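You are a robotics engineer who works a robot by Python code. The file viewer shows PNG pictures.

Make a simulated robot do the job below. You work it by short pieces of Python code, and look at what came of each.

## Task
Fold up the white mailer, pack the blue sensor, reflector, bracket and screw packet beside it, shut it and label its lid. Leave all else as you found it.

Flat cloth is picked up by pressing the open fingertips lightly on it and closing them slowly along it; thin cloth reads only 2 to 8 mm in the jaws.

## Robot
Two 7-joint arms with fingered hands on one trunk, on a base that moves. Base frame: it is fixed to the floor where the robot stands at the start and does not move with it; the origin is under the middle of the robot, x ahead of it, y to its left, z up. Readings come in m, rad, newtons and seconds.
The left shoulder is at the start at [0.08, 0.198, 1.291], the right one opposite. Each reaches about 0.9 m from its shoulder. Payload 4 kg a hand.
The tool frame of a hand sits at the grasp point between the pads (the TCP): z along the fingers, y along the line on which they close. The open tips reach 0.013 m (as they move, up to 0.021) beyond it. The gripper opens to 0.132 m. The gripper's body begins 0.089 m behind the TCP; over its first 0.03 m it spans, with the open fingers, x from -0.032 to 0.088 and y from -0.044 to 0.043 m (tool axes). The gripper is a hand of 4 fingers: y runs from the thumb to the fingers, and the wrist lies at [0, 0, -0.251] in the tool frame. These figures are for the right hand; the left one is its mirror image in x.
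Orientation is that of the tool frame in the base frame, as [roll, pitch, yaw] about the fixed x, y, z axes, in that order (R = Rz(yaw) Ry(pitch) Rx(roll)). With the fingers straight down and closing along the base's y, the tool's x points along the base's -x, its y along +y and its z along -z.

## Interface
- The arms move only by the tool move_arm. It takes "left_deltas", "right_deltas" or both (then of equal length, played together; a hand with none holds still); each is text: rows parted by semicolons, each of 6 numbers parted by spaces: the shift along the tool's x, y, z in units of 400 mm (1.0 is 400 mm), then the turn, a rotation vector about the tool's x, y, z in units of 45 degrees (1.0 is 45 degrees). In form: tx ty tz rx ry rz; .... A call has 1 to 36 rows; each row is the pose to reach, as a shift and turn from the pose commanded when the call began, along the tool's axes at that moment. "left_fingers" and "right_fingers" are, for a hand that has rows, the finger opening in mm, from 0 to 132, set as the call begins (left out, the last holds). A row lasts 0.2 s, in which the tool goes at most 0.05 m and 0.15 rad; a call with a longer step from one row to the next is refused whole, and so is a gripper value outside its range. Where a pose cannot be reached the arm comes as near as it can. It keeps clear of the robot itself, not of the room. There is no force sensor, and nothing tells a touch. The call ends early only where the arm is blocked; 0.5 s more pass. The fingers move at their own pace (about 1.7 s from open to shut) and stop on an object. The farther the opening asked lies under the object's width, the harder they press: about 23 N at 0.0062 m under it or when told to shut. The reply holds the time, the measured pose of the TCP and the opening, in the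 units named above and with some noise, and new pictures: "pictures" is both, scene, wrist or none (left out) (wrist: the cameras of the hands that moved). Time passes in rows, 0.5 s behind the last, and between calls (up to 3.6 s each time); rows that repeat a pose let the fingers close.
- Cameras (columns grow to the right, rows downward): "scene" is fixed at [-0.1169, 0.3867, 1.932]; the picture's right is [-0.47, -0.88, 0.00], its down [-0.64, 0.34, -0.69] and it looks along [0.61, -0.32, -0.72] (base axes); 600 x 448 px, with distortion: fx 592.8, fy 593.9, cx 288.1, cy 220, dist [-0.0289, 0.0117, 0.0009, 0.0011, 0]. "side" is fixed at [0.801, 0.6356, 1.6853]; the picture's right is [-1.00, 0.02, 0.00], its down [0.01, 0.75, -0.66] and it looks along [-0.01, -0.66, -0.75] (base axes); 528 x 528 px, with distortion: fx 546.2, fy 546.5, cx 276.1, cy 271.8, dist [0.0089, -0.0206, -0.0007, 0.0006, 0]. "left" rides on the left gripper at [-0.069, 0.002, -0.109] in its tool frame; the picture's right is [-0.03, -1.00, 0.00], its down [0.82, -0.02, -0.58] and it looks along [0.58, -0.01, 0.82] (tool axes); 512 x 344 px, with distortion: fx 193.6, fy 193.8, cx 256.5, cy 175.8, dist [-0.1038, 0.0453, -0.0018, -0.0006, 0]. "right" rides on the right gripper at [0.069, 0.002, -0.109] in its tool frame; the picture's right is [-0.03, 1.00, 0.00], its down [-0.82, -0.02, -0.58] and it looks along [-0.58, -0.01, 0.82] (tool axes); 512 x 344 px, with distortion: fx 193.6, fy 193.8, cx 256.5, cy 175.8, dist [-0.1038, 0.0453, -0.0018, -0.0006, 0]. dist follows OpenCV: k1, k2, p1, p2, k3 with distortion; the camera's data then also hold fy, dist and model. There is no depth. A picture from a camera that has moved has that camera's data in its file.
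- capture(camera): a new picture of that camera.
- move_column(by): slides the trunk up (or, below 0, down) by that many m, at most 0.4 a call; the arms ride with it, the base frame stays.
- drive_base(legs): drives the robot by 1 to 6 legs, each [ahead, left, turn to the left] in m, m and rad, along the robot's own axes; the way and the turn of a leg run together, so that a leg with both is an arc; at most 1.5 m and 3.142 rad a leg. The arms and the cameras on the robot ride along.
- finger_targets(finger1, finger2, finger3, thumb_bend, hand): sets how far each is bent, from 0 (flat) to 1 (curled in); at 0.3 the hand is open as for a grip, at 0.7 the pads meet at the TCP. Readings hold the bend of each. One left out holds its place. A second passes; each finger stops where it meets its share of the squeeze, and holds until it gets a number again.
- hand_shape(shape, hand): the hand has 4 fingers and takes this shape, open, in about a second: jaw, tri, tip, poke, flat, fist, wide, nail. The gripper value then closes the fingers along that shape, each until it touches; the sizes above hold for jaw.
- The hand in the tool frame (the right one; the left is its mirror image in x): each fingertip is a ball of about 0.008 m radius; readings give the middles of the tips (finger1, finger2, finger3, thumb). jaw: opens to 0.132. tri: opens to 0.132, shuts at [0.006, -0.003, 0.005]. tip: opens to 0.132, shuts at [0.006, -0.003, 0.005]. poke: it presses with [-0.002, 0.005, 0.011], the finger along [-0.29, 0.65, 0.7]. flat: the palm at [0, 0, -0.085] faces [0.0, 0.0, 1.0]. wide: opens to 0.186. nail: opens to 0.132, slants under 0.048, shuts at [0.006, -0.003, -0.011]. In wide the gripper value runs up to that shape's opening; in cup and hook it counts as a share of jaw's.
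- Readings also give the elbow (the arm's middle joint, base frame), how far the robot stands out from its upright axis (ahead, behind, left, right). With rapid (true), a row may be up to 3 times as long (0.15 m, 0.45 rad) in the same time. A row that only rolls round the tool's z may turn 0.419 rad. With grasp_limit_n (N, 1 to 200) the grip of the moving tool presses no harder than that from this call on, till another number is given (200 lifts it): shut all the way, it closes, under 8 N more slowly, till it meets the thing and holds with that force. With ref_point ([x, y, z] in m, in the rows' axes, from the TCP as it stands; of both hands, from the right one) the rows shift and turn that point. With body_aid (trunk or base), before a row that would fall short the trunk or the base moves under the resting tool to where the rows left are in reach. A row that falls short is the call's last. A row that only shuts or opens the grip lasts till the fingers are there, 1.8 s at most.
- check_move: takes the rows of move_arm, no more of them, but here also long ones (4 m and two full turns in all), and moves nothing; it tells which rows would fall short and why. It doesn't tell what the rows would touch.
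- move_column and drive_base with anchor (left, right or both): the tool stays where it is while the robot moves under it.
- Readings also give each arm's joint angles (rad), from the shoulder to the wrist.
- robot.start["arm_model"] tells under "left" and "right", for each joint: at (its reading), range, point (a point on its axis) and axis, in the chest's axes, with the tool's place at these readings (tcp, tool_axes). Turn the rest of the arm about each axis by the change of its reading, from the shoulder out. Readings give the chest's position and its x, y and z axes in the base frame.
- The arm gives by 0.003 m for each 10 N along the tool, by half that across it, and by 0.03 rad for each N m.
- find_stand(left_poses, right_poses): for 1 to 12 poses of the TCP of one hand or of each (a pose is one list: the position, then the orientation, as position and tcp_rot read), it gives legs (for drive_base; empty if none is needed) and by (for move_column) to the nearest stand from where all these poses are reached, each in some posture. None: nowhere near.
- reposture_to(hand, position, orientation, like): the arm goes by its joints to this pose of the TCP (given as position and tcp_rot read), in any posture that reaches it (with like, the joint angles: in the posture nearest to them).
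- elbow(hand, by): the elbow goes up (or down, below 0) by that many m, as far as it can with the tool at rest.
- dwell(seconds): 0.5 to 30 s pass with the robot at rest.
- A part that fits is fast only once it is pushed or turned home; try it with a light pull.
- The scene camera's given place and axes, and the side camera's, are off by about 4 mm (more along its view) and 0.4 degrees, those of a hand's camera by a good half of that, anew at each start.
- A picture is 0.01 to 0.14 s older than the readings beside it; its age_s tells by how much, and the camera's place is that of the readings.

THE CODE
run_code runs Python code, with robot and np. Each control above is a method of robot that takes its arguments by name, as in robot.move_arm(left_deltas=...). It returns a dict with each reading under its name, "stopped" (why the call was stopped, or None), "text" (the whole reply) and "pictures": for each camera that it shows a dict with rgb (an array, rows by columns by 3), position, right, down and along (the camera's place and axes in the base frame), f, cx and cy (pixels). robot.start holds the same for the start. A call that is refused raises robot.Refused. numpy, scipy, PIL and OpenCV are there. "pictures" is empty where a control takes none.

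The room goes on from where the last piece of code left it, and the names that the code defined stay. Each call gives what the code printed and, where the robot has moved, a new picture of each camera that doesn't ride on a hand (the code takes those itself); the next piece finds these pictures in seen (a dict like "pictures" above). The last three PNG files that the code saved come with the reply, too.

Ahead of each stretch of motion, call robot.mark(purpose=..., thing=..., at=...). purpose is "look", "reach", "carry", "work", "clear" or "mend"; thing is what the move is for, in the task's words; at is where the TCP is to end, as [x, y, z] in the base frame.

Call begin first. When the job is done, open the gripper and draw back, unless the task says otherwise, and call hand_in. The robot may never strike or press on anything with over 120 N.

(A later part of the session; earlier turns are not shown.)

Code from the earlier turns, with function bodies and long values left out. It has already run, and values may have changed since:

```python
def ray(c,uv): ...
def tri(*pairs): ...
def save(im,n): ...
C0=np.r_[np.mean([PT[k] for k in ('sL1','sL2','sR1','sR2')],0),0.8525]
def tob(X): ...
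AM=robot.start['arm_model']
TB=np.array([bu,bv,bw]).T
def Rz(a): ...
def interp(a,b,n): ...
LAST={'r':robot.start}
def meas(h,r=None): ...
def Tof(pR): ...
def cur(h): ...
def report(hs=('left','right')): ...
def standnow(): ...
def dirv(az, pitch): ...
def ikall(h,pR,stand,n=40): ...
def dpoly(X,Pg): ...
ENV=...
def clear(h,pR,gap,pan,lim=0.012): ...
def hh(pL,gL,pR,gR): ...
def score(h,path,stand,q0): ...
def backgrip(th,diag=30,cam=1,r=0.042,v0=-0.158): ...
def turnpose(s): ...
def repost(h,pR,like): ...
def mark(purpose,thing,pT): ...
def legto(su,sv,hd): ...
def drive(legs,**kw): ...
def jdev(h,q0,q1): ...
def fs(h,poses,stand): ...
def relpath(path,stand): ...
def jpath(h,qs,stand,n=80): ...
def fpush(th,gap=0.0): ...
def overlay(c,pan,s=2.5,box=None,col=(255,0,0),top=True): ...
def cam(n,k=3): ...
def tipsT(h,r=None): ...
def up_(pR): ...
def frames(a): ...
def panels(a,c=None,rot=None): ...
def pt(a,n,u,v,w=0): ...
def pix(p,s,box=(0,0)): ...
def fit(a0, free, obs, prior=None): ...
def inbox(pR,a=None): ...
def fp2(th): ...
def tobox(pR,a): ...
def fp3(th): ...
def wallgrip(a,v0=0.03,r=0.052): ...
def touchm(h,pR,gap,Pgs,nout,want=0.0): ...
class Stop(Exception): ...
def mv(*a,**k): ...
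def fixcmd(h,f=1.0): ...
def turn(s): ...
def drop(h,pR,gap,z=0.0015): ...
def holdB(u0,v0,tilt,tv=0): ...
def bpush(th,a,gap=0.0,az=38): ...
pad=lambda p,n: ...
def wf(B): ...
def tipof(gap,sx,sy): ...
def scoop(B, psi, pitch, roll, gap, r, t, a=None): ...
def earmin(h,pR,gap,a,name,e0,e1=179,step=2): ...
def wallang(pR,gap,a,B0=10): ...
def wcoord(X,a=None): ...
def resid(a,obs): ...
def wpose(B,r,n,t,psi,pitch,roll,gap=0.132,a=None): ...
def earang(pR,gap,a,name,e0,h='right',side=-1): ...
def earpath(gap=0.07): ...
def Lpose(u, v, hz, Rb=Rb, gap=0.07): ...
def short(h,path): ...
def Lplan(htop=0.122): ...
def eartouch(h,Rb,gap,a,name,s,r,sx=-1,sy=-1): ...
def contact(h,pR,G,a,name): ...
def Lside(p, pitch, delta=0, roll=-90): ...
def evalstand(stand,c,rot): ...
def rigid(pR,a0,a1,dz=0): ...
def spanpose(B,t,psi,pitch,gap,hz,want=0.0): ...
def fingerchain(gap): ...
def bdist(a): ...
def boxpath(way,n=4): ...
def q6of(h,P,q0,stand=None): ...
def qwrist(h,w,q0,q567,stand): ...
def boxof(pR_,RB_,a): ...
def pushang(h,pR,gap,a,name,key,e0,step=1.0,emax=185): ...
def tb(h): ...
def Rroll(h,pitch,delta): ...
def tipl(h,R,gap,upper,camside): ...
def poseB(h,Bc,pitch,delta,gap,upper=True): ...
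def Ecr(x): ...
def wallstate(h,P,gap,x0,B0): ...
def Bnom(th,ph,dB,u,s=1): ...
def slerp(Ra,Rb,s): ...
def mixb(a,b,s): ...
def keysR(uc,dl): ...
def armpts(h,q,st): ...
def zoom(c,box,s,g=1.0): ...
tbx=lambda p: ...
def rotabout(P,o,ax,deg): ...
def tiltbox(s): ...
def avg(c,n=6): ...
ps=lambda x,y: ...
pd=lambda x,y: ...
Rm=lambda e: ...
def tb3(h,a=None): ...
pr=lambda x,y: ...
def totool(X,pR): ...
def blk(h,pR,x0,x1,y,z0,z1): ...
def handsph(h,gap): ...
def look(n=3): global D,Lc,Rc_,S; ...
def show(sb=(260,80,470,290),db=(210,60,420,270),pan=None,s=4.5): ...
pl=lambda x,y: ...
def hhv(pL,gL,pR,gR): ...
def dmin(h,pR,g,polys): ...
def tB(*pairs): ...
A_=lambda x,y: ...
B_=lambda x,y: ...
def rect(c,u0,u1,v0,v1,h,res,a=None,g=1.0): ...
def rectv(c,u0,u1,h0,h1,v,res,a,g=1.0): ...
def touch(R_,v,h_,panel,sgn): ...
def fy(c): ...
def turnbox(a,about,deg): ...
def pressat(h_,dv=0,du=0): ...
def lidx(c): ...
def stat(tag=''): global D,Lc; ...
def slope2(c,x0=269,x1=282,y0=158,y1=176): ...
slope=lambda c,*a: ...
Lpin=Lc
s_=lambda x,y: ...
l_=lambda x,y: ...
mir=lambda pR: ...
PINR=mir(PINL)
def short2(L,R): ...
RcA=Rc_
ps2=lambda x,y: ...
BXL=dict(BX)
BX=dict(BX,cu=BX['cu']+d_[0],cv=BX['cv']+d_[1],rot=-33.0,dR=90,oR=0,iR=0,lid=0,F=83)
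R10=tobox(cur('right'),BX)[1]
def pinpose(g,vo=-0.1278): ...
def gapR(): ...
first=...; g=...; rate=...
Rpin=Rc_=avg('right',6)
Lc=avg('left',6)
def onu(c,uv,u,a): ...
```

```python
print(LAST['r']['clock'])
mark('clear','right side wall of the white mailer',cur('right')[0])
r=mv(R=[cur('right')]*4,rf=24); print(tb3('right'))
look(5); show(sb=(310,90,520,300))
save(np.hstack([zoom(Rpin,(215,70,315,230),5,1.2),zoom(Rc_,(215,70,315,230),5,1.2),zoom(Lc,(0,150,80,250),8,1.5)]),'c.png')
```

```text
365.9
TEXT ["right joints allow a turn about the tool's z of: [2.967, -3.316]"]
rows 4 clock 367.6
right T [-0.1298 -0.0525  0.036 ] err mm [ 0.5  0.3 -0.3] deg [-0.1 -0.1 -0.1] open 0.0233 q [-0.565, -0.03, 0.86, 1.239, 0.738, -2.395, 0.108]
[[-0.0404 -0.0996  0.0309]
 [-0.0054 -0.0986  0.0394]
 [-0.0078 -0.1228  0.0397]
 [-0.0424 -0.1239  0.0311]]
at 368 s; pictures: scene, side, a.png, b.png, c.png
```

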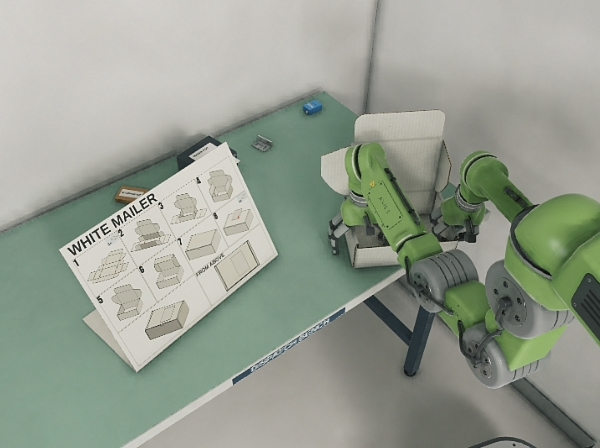

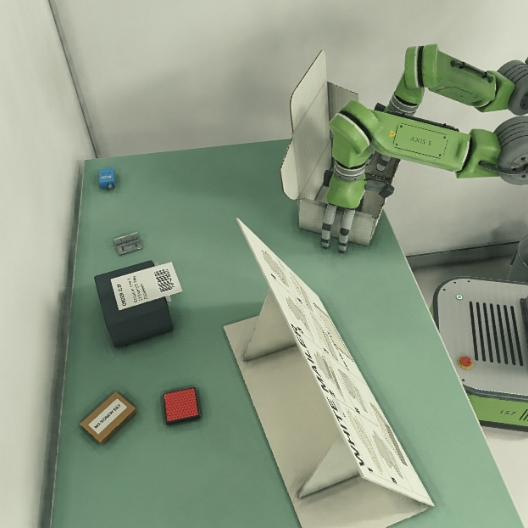

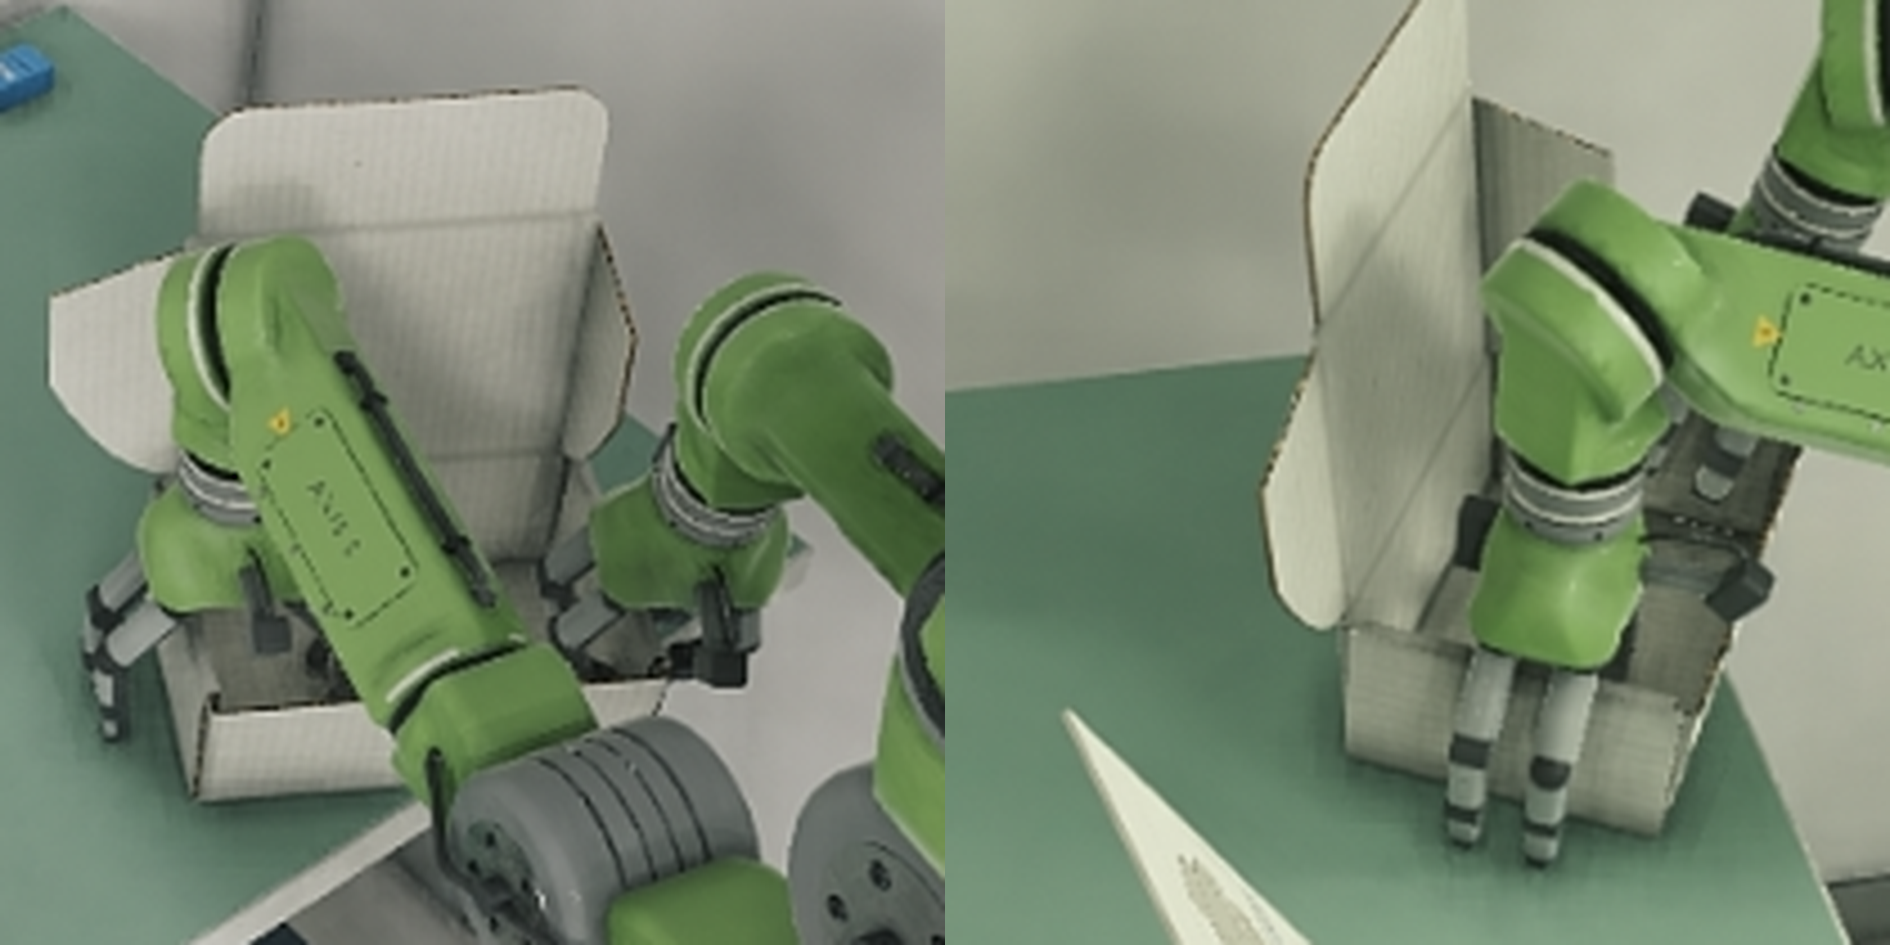

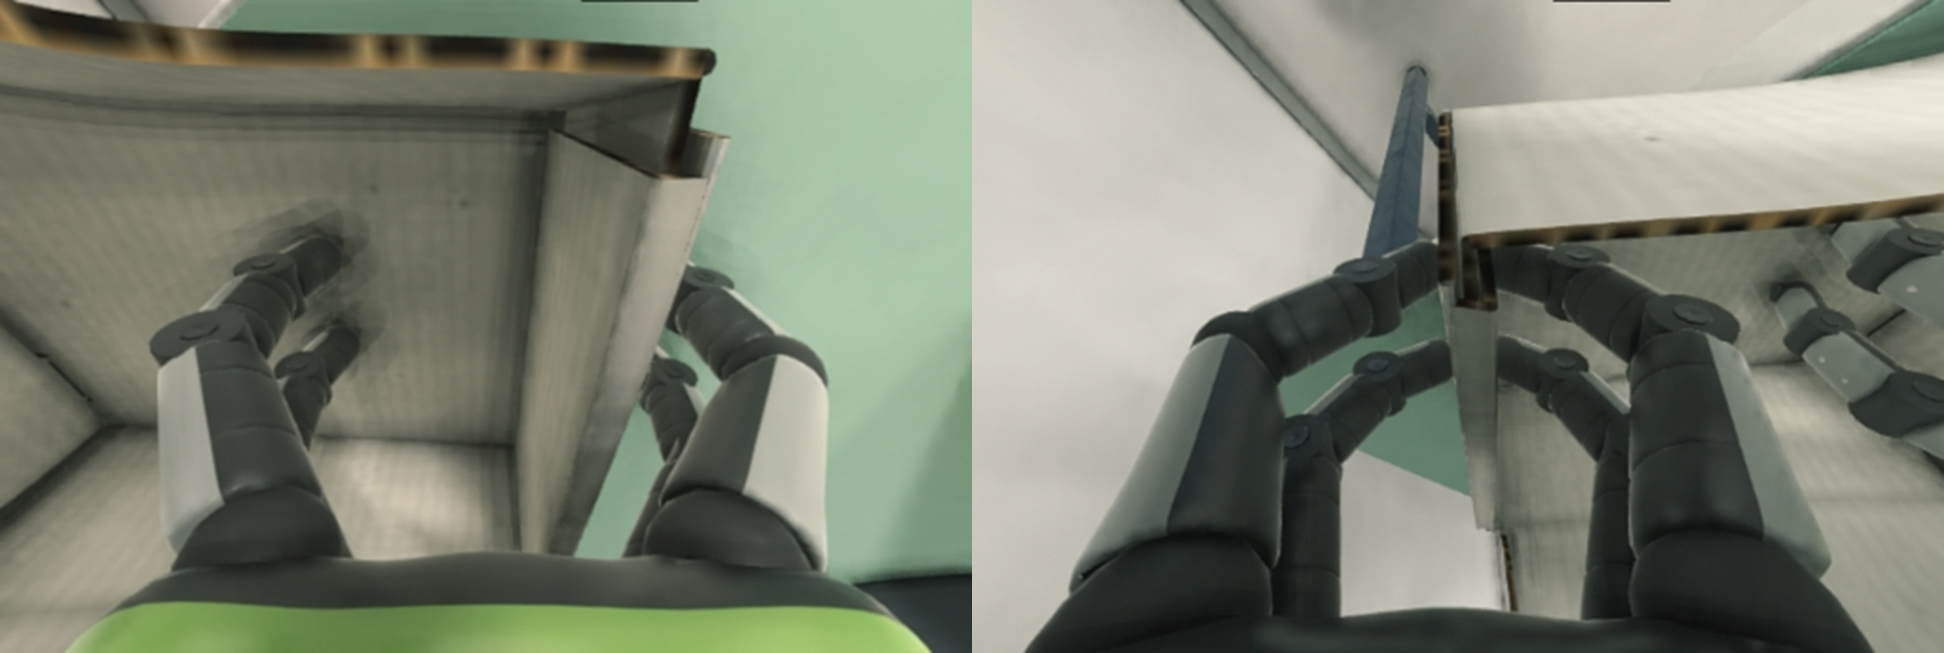

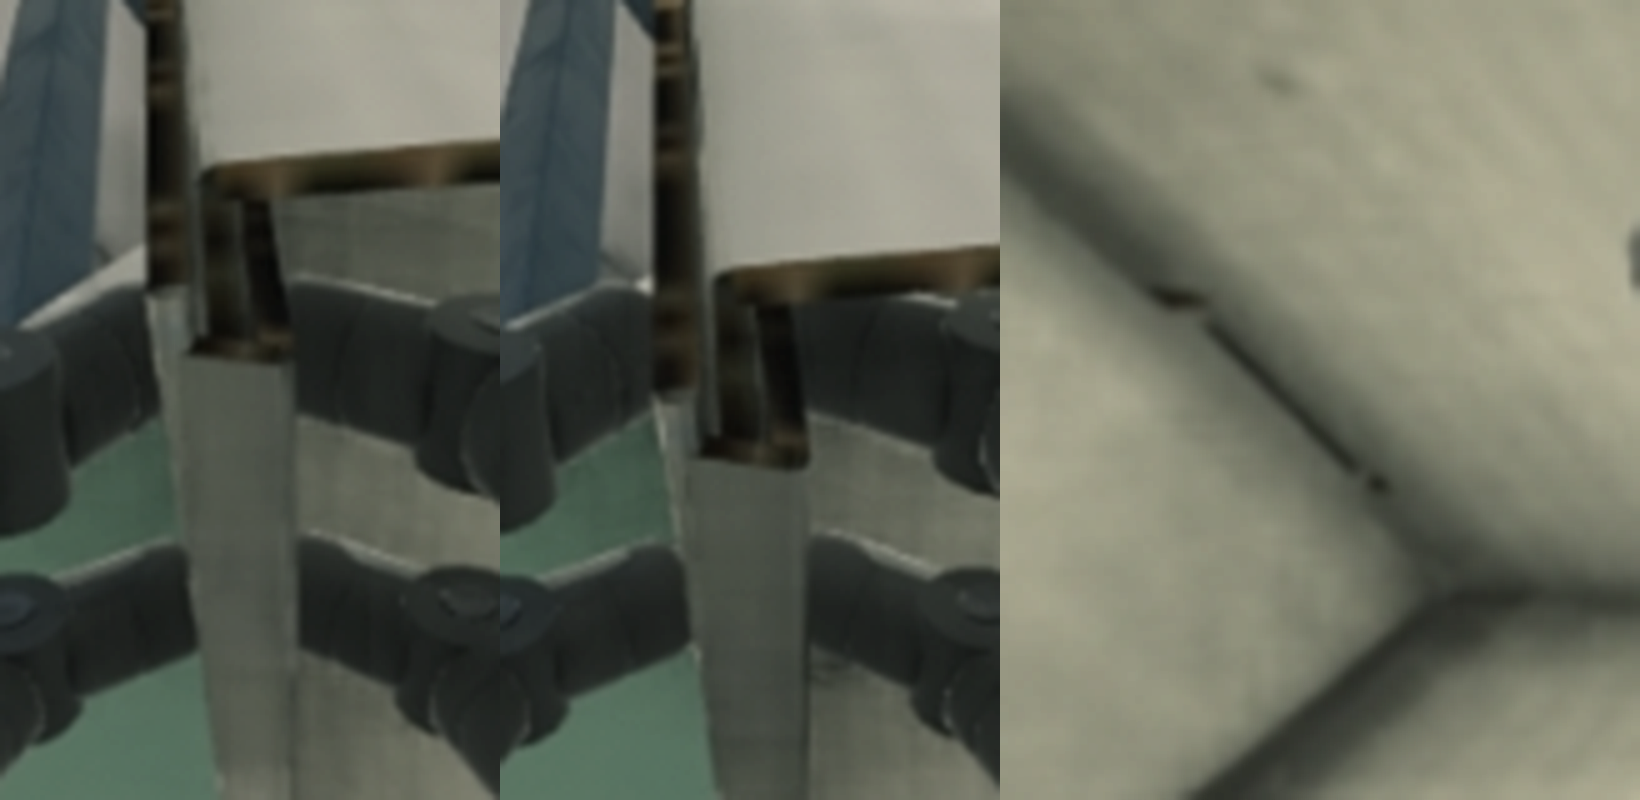

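```python
Lc0=Lc; Rc0=Rc_
r=mv(R=[cur('right')]*4,rf=42); print(tb3('right'))
look(5)
save(np.hstack([zoom(Rc0,(215,70,315,230),5,1.2),zoom(Rc_,(215,70,315,230),5,1.2),zoom(Lc,(0,150,80,250),8,1.5)]),'c.png'); save(np.hstack([zoom(Lc,(0,0,512,344),1.9,1.2),zoom(Rc_,(0,0,512,344),1.9,1.3)]),'b.png')
```

```text
TEXT ["right joints allow a turn about the tool's z of: [2.967, -3.316]"]
rows 4 clock 368.9
right T [-0.1301 -0.0529  0.0361] err mm [ 0.2 -0.1 -0.2] deg [-0.1 -0.1 -0.1] open 0.0417 q [-0.564, -0.03, 0.86, 1.239, 0.738, -2.395, 0.11]
[[-0.0399 -0.0856  0.0276]
 [-0.0045 -0.088   0.0361]
 [-0.0068 -0.1451  0.0353]
 [-0.0414 -0.1437  0.0261]]
at 369 s; pictures: scene, side, c.png, b.png
```

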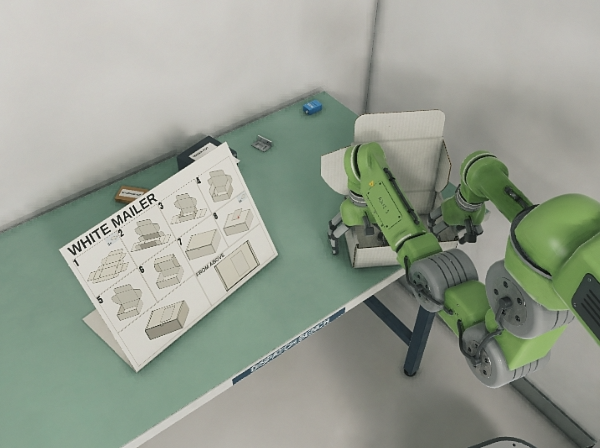

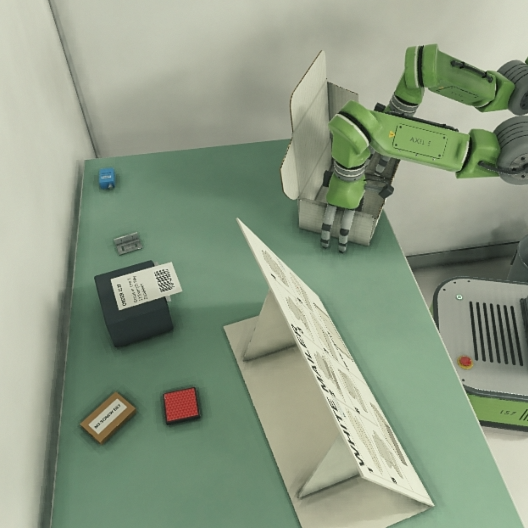

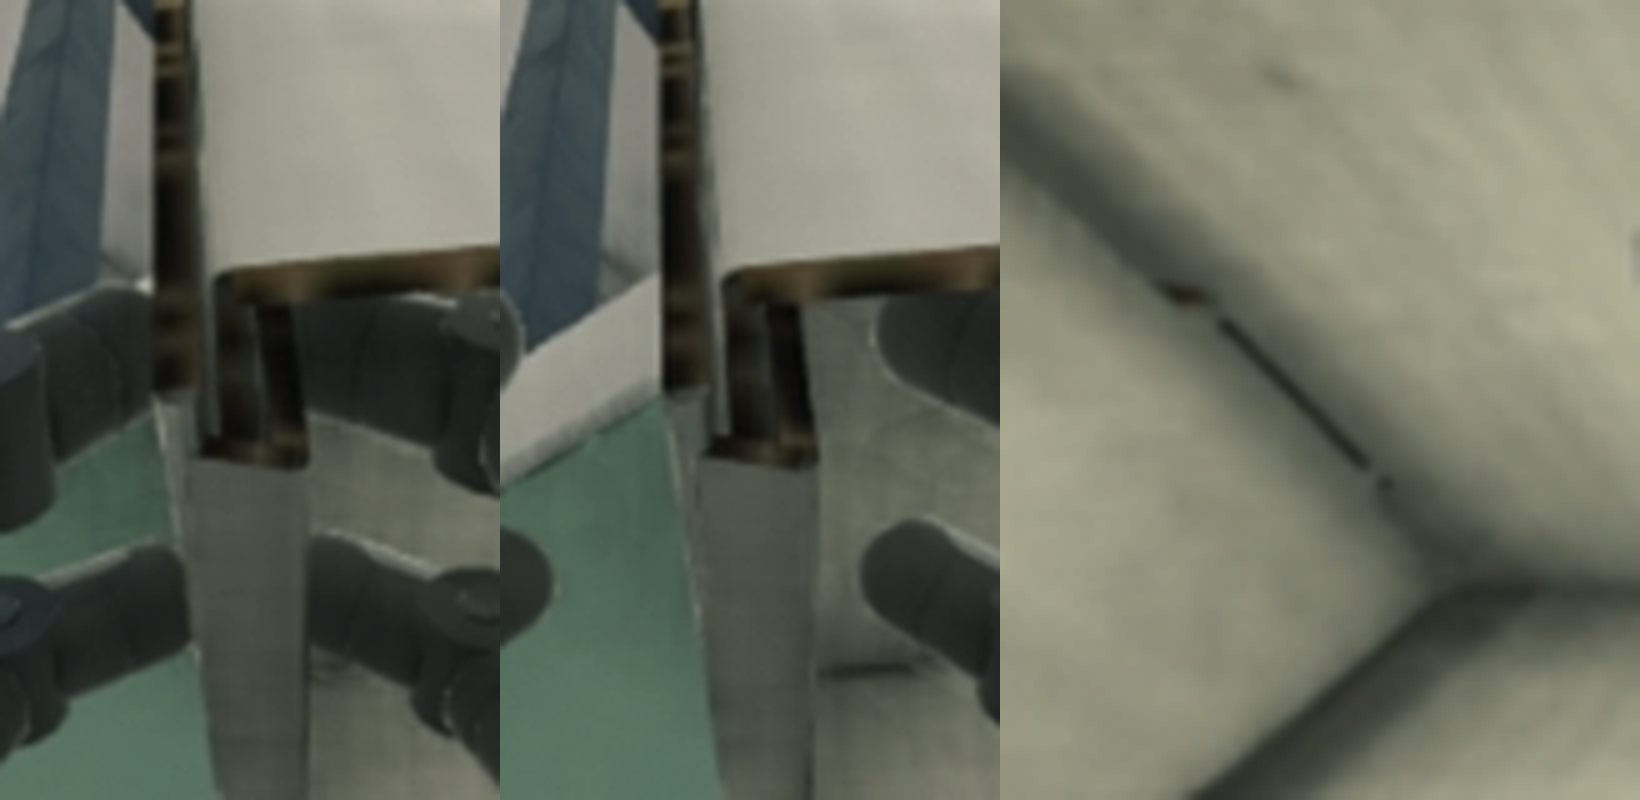

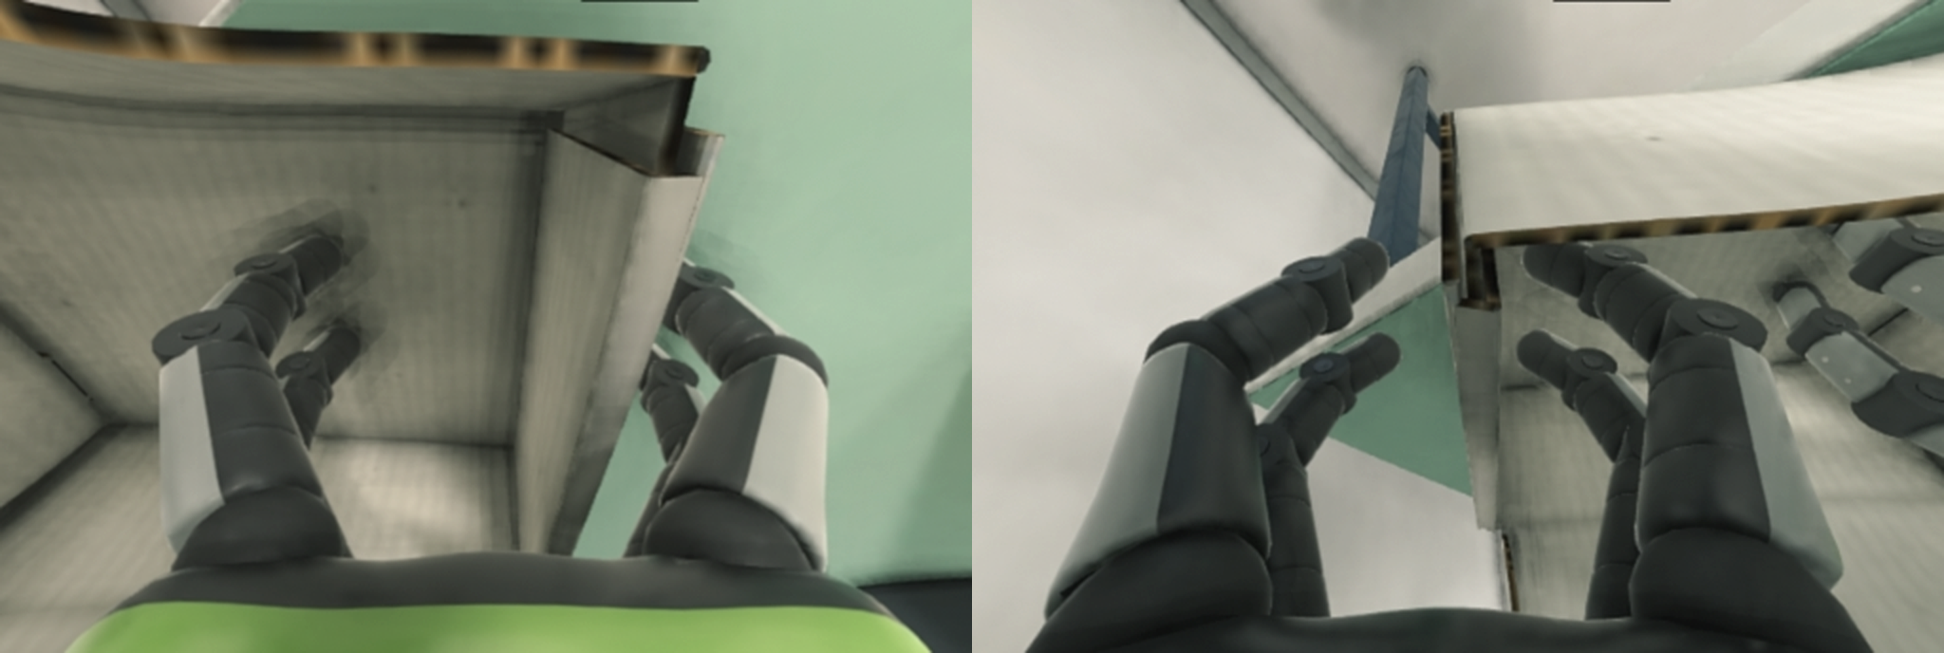

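```python
S=avg('scene',10); D=avg('side',10)
save(np.vstack([np.hstack([zoom(D,(85,155,135,205),9,1.1),zoom(D,(103,218,153,268),9,1.1),zoom(D,(157,380,207,430),9,1.1),zoom(D,(76,384,140,448),450/64,1.1)]),np.hstack([zoom(S,(288,82,338,132),9,1.1),zoom(S,(237,118,287,168),9,1.1),zoom(S,(170,120,245,195),6,1.1),zoom(S,(105,168,155,218),9,1.1)])]),'a.png')
save(zoom(D,(85,250,205,360),10,1.1),'b.png')
save(np.hstack([zoom(RcA,(270,0,390,90),8,1.1),zoom(RcA,(410,70,500,160),8,1.1)]),'c.png')
print(np.array(AM['right']['range']))
print(np.round(armpts('right',np.array(LAST['r']['right_joint angles']),standnow()),3))
```

```text
[[-1.8675  1.8675]
 [-1.1519  2.1642]
 [-0.4538  1.6581]
 [ 0.0349  2.5656]
 [-2.8623  2.8623]
 [-2.8623  2.8623]
 [-3.002   3.002 ]]
[[-0.605 -0.114  0.52 ]
 [-0.604 -0.114  0.419]
 [-0.609 -0.115  0.251]
 [-0.464 -0.084  0.165]
 [-0.363 -0.063  0.18 ]
 [-0.185 -0.025  0.279]
 [-0.17  -0.033  0.212]]
at 369 s; pictures: a.png, b.png, c.png
```

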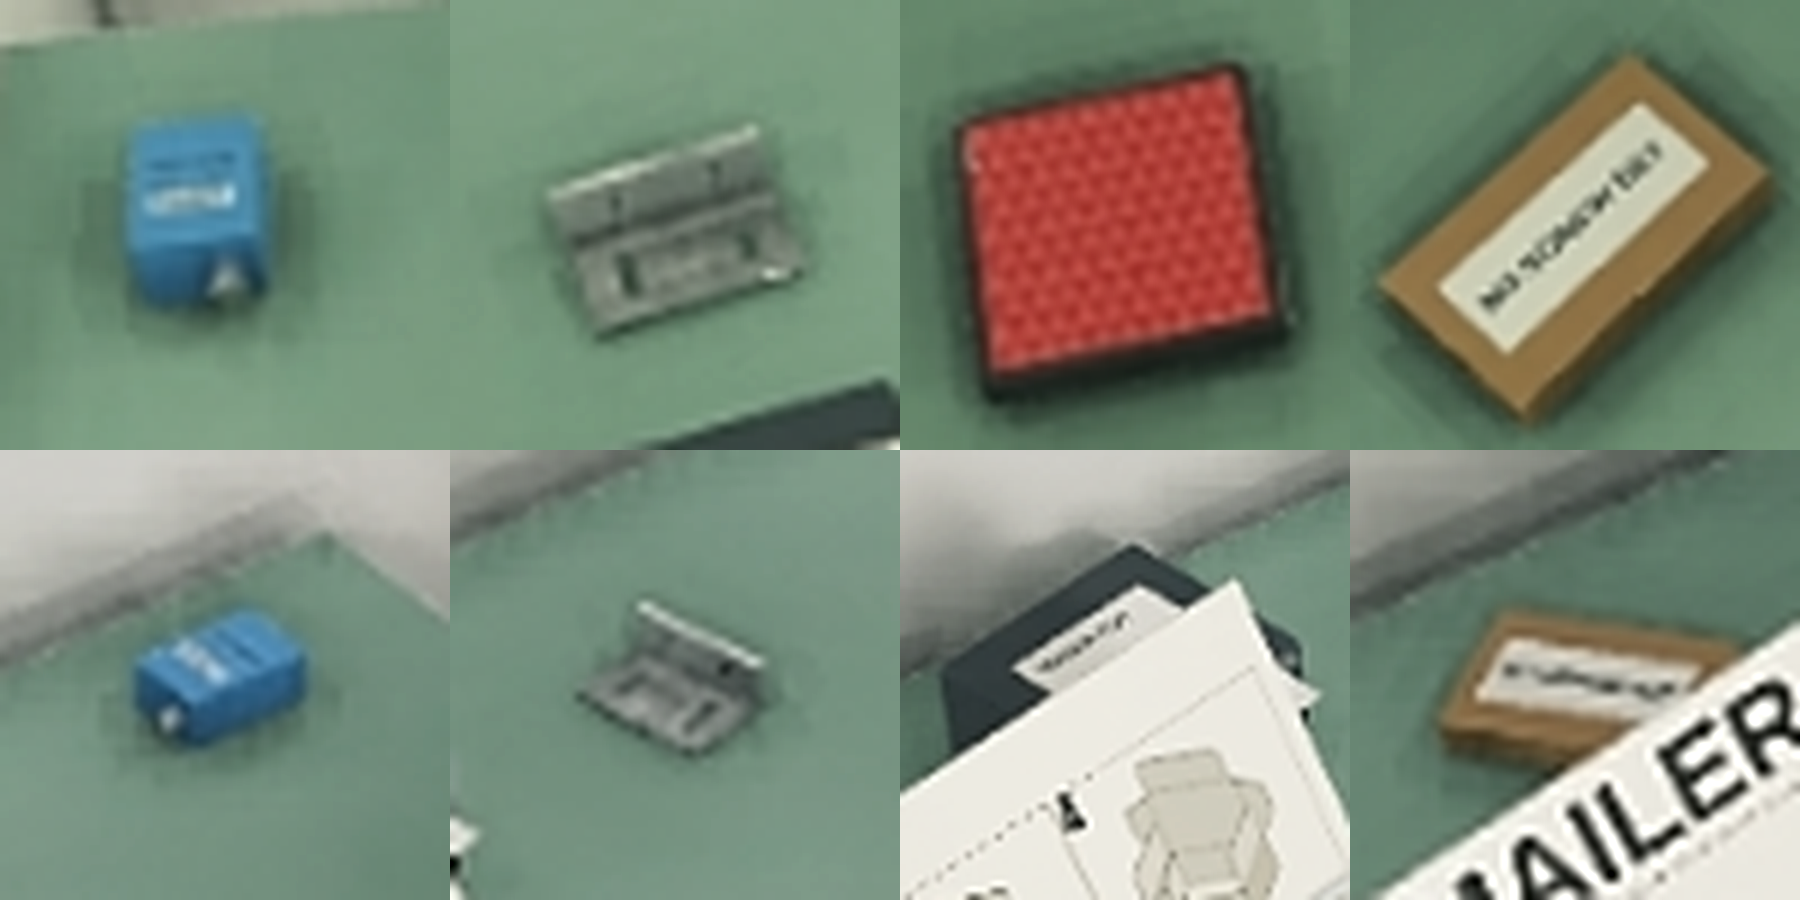

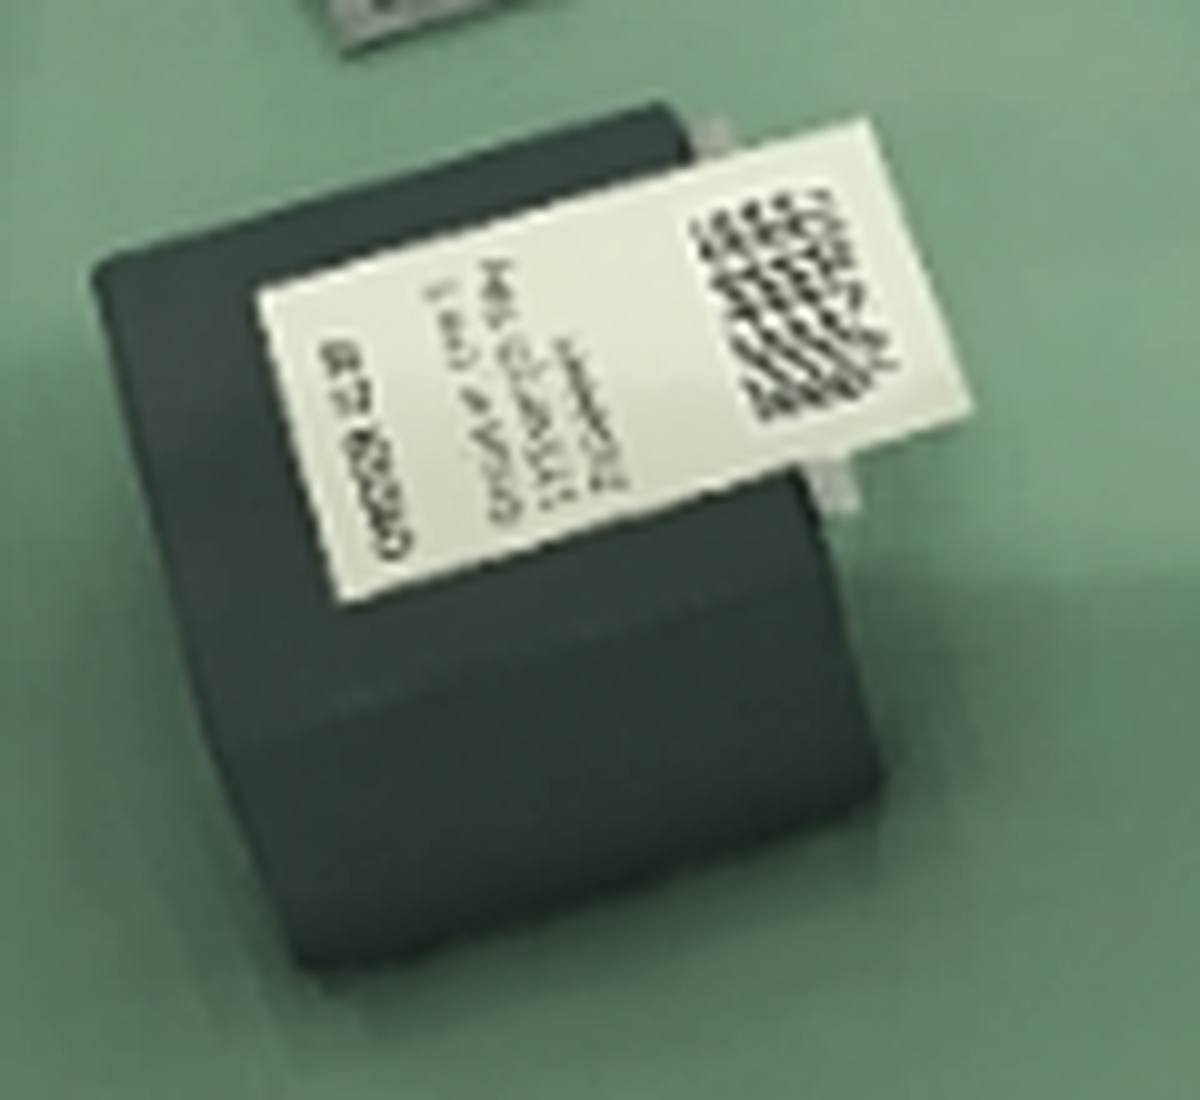

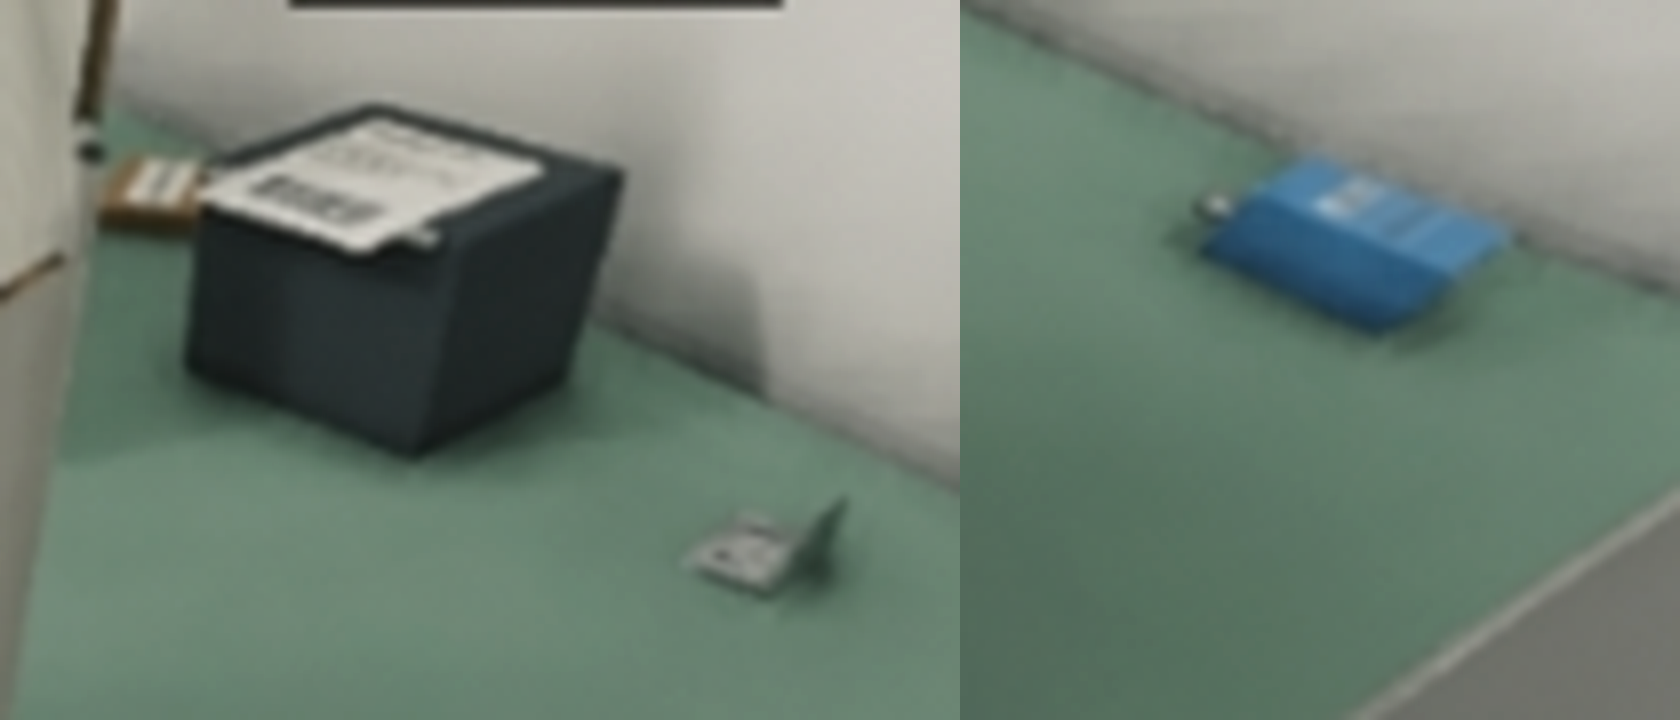

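```python
def T3(*pairs):
    X,res=tri(*pairs); return np.round(tob(X),4),res
def Th(c,uv,h_):
    o_,d=ray(c,uv); o_=TB.T@(o_-C0); d=TB.T@d; return np.round(o_+d*(h_-o_[2])/d[2],4)
d1=lambda x,y:pix((x,y),9,(85,155)); s1=lambda x,y:pix((x,y-450),9,(288,82)); r2=lambda x,y:pix((x-960,y),8,(410,70)); r1=lambda x,y:pix((x,y),8,(270,0))
print('sensor')
for a,b,c in [((135,122),(258,610),(1518,237)),((258,115),(307,657),(1448,278)),((268,232),(185,705),(1258,190)),((135,243),(135,668),(1318,157)),((268,298),(195,748),(1200,252))]:
    print(T3((D,d1(*a)),(S,s1(*b))),T3((D,d1(*a)),(RcA,r2(*c))))
d2=lambda x,y:pix((x-450,y),9,(103,218)); s2=lambda x,y:pix((x-450,y-450),9,(237,118))
print('bracket')
for a,b in [((552,195),(642,604)),((757,130),(765,663)),((600,337),(575,693)),((806,270),(695,753))]: print(T3((D,d2(*a)),(S,s2(*b))))
d3=lambda x,y:pix((x-900,y),9,(157,380))
print('reflector',[Th(D,d3(*p),-0.0025).tolist() for p in [(990,405),(1285,342)]],[Th(D,d3(*p),0.008).tolist() for p in [(955,125),(1243,62),(1288,318),(985,380)]])
d4=lambda x,y:pix((x-1350,y),450/64,(76,384)); s4=lambda x,y:pix((x-1350,y-450),9,(105,168))
print('packet',T3((D,d4(1380,287)),(S,s4(1505,607))),T3((D,d4(1525,405)),(S,s4(1440,725))),[Th(D,d4(*p),-0.0025).tolist() for p in [(1530,430),(1772,205)]],[Th(D,d4(*p),0.012).tolist() for p in [(1630,55),(1772,175),(1525,405),(1380,287)]])
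d5=lambda x,y:pix((x,y),10,(85,250)); s5=lambda x,y:pix((x-900,y-450),6,(170,120))
print('label')
for a,b,c in [((255,290),(543,170),(1140,587)),((866,119),(357,252),(1322,692)),((975,410),(200,195),None),((340,603),(372,120),(1012,665))]:
    print(T3((D,d5(*a)),(RcA,r1(*b))),T3((D,d5(*a)),(S,s5(*c))) if c else '')
print('dispenser')
for a,b in [((90,270),(625,172)),((662,98),(455,255)),((220,745),(375,102)),((885,785),(188,372))]: print(T3((D,d5(*a)),(RcA,r1(*b))))
print(Th(D,d5(305,972),-0.0025),Th(D,d5(885,785),-0.0025),Th(RcA,r1(412,460),-0.0025))
```

```text
sensor
(array([ 0.5061, -0.1904,  0.0083]), [0.0029, 0.0029]) (array([ 0.5053, -0.1838,  0.0163]), [0.0003, 0.0003])
(array([ 0.4738, -0.1848,  0.0095]), [0.0031, 0.0031]) (array([ 0.474 , -0.1823,  0.0154]), [0.0003, 0.0003])
(array([ 0.4708, -0.1276,  0.0163]), [0.0025, 0.0025]) (array([ 0.4724, -0.1324,  0.0173]), [0.0015, 0.0015])
(array([ 0.5048, -0.1347,  0.0109]), [0.0039, 0.0039]) (array([ 0.5053, -0.1336,  0.017 ]), [0.0004, 0.0004])
(array([ 0.4773, -0.1379, -0.0114]), [0.0011, 0.0011]) (array([ 0.4768, -0.1317, -0.004 ]), [0.0009, 0.0009])
bracket
(array([0.4762, 0.0575, 0.0091]), [0.0018, 0.0018])
(array([0.4286, 0.0443, 0.0081]), [0.0017, 0.0017])
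(array([ 0.4692,  0.0902, -0.0066]), [0.0017, 0.0017])
(array([ 0.4214,  0.0781, -0.0067]), [0.0016, 0.0016])
reflector [[0.4008, 0.4906, -0.0025], [0.3471, 0.4892, -0.0025]] [[0.4018, 0.4387, 0.008], [0.3479, 0.4365, 0.008], [0.3455, 0.4901, 0.008], [0.4002, 0.4909, 0.008]]
packet (array([0.5377, 0.465 , 0.0023]), [0.0008, 0.0008]) (array([0.5043, 0.5025, 0.0031]), [0.0019, 0.0019]) [[0.5052, 0.5038, -0.0025], [0.4494, 0.4592, -0.0025]] [[0.4786, 0.421, 0.012], [0.4467, 0.4594, 0.012], [0.5028, 0.5048, 0.012], [0.5352, 0.4694, 0.012]]
label
(array([0.471 , 0.2242, 0.0737]), [0.001, 0.001]) (array([0.4722, 0.2201, 0.0664]), [0.0027, 0.0027])
(array([0.3582, 0.2042, 0.0727]), [0.0016, 0.0016]) (array([0.3593, 0.2002, 0.0679]), [0.0016, 0.0016])
(array([0.3463, 0.2769, 0.0728]), [0.0004, 0.0004]) 
(array([0.4567, 0.3009, 0.0748]), [0.0013, 0.0013]) (array([0.4584, 0.2966, 0.0687]), [0.0015, 0.0015])
dispenser
(array([0.5014, 0.2105, 0.0712]), [0.0006, 0.0006])
(array([0.3946, 0.1903, 0.07  ]), [0.0032, 0.0032])
(array([0.479 , 0.3237, 0.0719]), [0.0002, 0.0002])
(array([ 0.3742,  0.3023, -0.0005]), [0.0003, 0.0003])
[ 0.4808  0.3205 -0.0025] [ 0.3746  0.3006 -0.0025] [ 0.3971  0.1942 -0.0025]
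at 369 s; pictures: none, as the robot has not moved
```

```python
IT=dict(sensor=dict(c=np.array([0.489,-0.158]),ang=1,sz=(0.032,0.050,0.019)),bracket=dict(c=np.array([0.449,0.066]),ang=15,sz=(0.05,0.032,0.019)),
        reflector=dict(c=np.array([0.374,0.464]),ang=1.7,sz=(0.054,0.054,0.011)),packet=dict(c=np.array([0.491,0.464]),ang=40,sz=(0.073,0.049,0.014)))
DP=np.array([[0.396,0.193],[0.501,0.211],[0.480,0.322],[0.374,0.302]])
ENV['disp']=np.c_[DP,np.full(4,0.072)]
for i in range(4):
    a,b=DP[i],DP[(i+1)%4]; ENV['disp%d'%i]=np.array([[*a,0],[*b,0],[*b,0.072],[*a,0.072]])
ENV['label']=np.array([[0.471,0.224,0.0735],[0.358,0.204,0.0735],[0.346,0.277,0.0735],[0.457,0.301,0.0735]])
BX.update(oR=90,iR=180,eFR=90,eBR=90,dR=91,lid=-3,F=84,B=85)
def armclr(h,q,stand,pan,lim=0.09):
    A=armpts(h,q,stand); P=np.vstack([A[i]+(A[i+1]-A[i])*t for i in range(1,5) for t in np.linspace(0,1,7)]+[A[5]])
    o={}
    for n,Pg in {**pan,**ENV}.items():
        d=dpoly(P,Pg).min()
        if d<lim: o[n]=round(float(d),3)
    return o
def grasp(c,h_,close_az,lean_az,tilt,camsign):
    # closing line horizontal along close_az; hand leans about that line so that the fingers point toward lean_az
    y=dirv(close_az,0); n=dirv(close_az+90,0); n=n*np.sign(n@dirv(lean_az,0))
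    z=n*np.sin(np.radians(tilt))-np.array([0,0,np.cos(np.radians(tilt))]); x=np.cross(y,z)
    if (x@n)*camsign<0: y=-y; x=-x
    return np.array([c[0],c[1],h_]),np.c_[x,y,z]
BP=dict(BX,cu=0.18,cv=-0.105,rot=-90); panP=panels(BP)
def shoulder(stand,h): return np.array(stand[:2])+(Rz(stand[2])@[0.08,0.198 if h=='left' else -0.198,0])[:2]
for SP in [(-0.28,0.11,35,1.29),(-0.26,0.12,30,1.29)]:
  print(SP,shoulder(SP,'right'))
  for nm,args in [('sensor',(1,-90,15)),('sensor',(91,0,20)),('bracket',(105,15,15)),('bracket',(15,90,5)),('reflector',(1.7,90,38)),('packet',(130,40,30)),('packet',(-20,90,38))]:
    for cs in (1,-1):
        P=grasp(IT[nm]['c'],0.018,*args,cs); sol=[q for q in ikall('right',P,SP,14) if q[5]<0]
        print(nm,args,cs,'wr',np.round(P[0]-0.251*P[1][:,2],2),[(np.round(q,2).tolist(),armclr('right',q,SP,panP)) for q in sol[:1]],clear('right',P,0.075,panP,0.02))
```

```text
(-0.28, 0.11, 35, 1.29) [-0.1009 -0.0063]
sensor (1, -90, 15) 1 wr [ 0.49 -0.09  0.26] [([0.76, 0.92, 0.02, 0.73, 0.4, -1.99, -2.67], {})] ['table/tip 3']
sensor (1, -90, 15) -1 wr [ 0.49 -0.09  0.26] [([0.76, 0.88, 0.13, 0.65, 0.38, -1.97, 0.46], {})] ['table/tip 3']
sensor (91, 0, 20) 1 wr [ 0.4  -0.16  0.25] [([0.91, 0.43, 0.47, 0.93, 0.67, -1.81, 1.84], {'lid': 0.081, 'tuck': 0.083, 'dL': 0.075, 'dR': 0.076})] ['table/tip 2']
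sensor (91, 0, 20) -1 wr [ 0.4  -0.16  0.25] [([0.9, 0.39, 0.6, 0.81, 0.65, -1.77, -1.33], {'lid': 0.082, 'tuck': 0.083, 'dL': 0.076, 'dR': 0.077})] ['table/tip 2']
bracket (105, 15, 15) 1 wr [0.39 0.05 0.26] [([0.5, 0.27, 0.57, 1.08, 0.72, -2.04, 2.11], {})] ['table/tip 3']
bracket (105, 15, 15) -1 wr [0.39 0.05 0.26] [([0.5, 0.27, 0.56, 1.09, 0.72, -2.04, -1.03], {})] ['table/tip 3']
bracket (15, 90, 5) 1 wr [0.45 0.04 0.27] [([0.52, 0.68, 0.16, 0.98, 0.96, -2.34, 0.72], {})] ['table/tip 6']
bracket (15, 90, 5) -1 wr [0.45 0.04 0.27] [([0.52, 0.68, 0.17, 0.98, 0.96, -2.34, -2.42], {})] ['table/tip 6']
reflector (1.7, 90, 38) 1 wr [0.38 0.31 0.22] [([0.03, 0.74, 0.21, 0.65, 1.02, -1.5, 0.9], {'board': 0.08})] ['table/tip -3']
reflector (1.7, 90, 38) -1 wr [0.38 0.31 0.22] [([0.03, 0.77, 0.12, 0.73, 1.02, -1.52, -2.22], {'board': 0.081})] ['table/tip -3', 'disp/cam 17', 'disp2/cam 15', 'disp3/cam 17']
packet (130, 40, 30) 1 wr [0.39 0.38 0.24] [] ['table/tip -1']
packet (130, 40, 30) -1 wr [0.39 0.38 0.24] [] ['table/tip -1']
packet (-20, 90, 38) 1 wr [0.44 0.32 0.22] [] ['table/tip -3']
packet (-20, 90, 38) -1 wr [0.44 0.32 0.22] [] ['table/tip -3', 'disp/cam 12', 'disp2/cam 10']
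(-0.26, 0.12, 30, 1.29) [-0.0917 -0.0115]
sensor (1, -90, 15) 1 wr [ 0.49 -0.09  0.26] [([0.66, 0.79, 0.22, 0.68, 0.41, -2.02, -2.65], {})] ['table/tip 3']
sensor (1, -90, 15) -1 wr [ 0.49 -0.09  0.26] [([0.66, 0.85, 0.05, 0.82, 0.43, -2.06, 0.5], {})] ['table/tip 3']
sensor (91, 0, 20) 1 wr [ 0.4  -0.16  0.25] [([0.81, 0.25, 1.18, 0.13, 0.53, -1.47, 1.67], {'lid': 0.087, 'tuck': 0.086, 'dL': 0.082})] ['table/tip 2']
sensor (91, 0, 20) -1 wr [ 0.4  -0.16  0.25] [([0.81, 0.43, 0.39, 1.06, 0.7, -1.87, -1.27], {'lid': 0.08, 'tuck': 0.083, 'dL': 0.073, 'dR': 0.073})] ['table/tip 2']
bracket (105, 15, 15) 1 wr [0.39 0.05 0.26] [([0.4, 0.3, 0.43, 1.24, 0.76, -2.11, 2.17], {})] ['table/tip 3']
bracket (105, 15, 15) -1 wr [0.39 0.05 0.26] [([0.4, 0.28, 0.47, 1.21, 0.75, -2.1, -0.98], {})] ['table/tip 3']
bracket (15, 90, 5) 1 wr [0.45 0.04 0.27] [([0.42, 0.51, 0.54, 0.73, 0.9, -2.25, 0.67], {})] ['table/tip 6']
bracket (15, 90, 5) -1 wr [0.45 0.04 0.27] [([0.42, 0.71, 0.02, 1.14, 1.02, -2.42, -2.35], {})] ['table/tip 6']
reflector (1.7, 90, 38) 1 wr [0.38 0.31 0.22] [([-0.07, 0.69, 0.27, 0.64, 1.01, -1.5, 0.92], {'board': 0.083})] ['table/tip -3']
reflector (1.7, 90, 38) -1 wr [0.38 0.31 0.22] [([-0.07, 0.85, -0.14, 0.95, 1.03, -1.56, -2.17], {'board': 0.084})] ['table/tip -3', 'disp/cam 17', 'disp2/cam 15', 'disp3/cam 17']
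packet (130, 40, 30) 1 wr [0.39 0.38 0.24] [] ['table/tip -1']
packet (130, 40, 30) -1 wr [0.39 0.38 0.24] [] ['table/tip -1']
packet (-20, 90, 38) 1 wr [0.44 0.32 0.22] [] ['table/tip -3']
packet (-20, 90, 38) -1 wr [0.44 0.32 0.22] [] ['table/tip -3', 'disp/cam 12', 'disp2/cam 10']
at 369 s; pictures: none, as the robot has not moved
```

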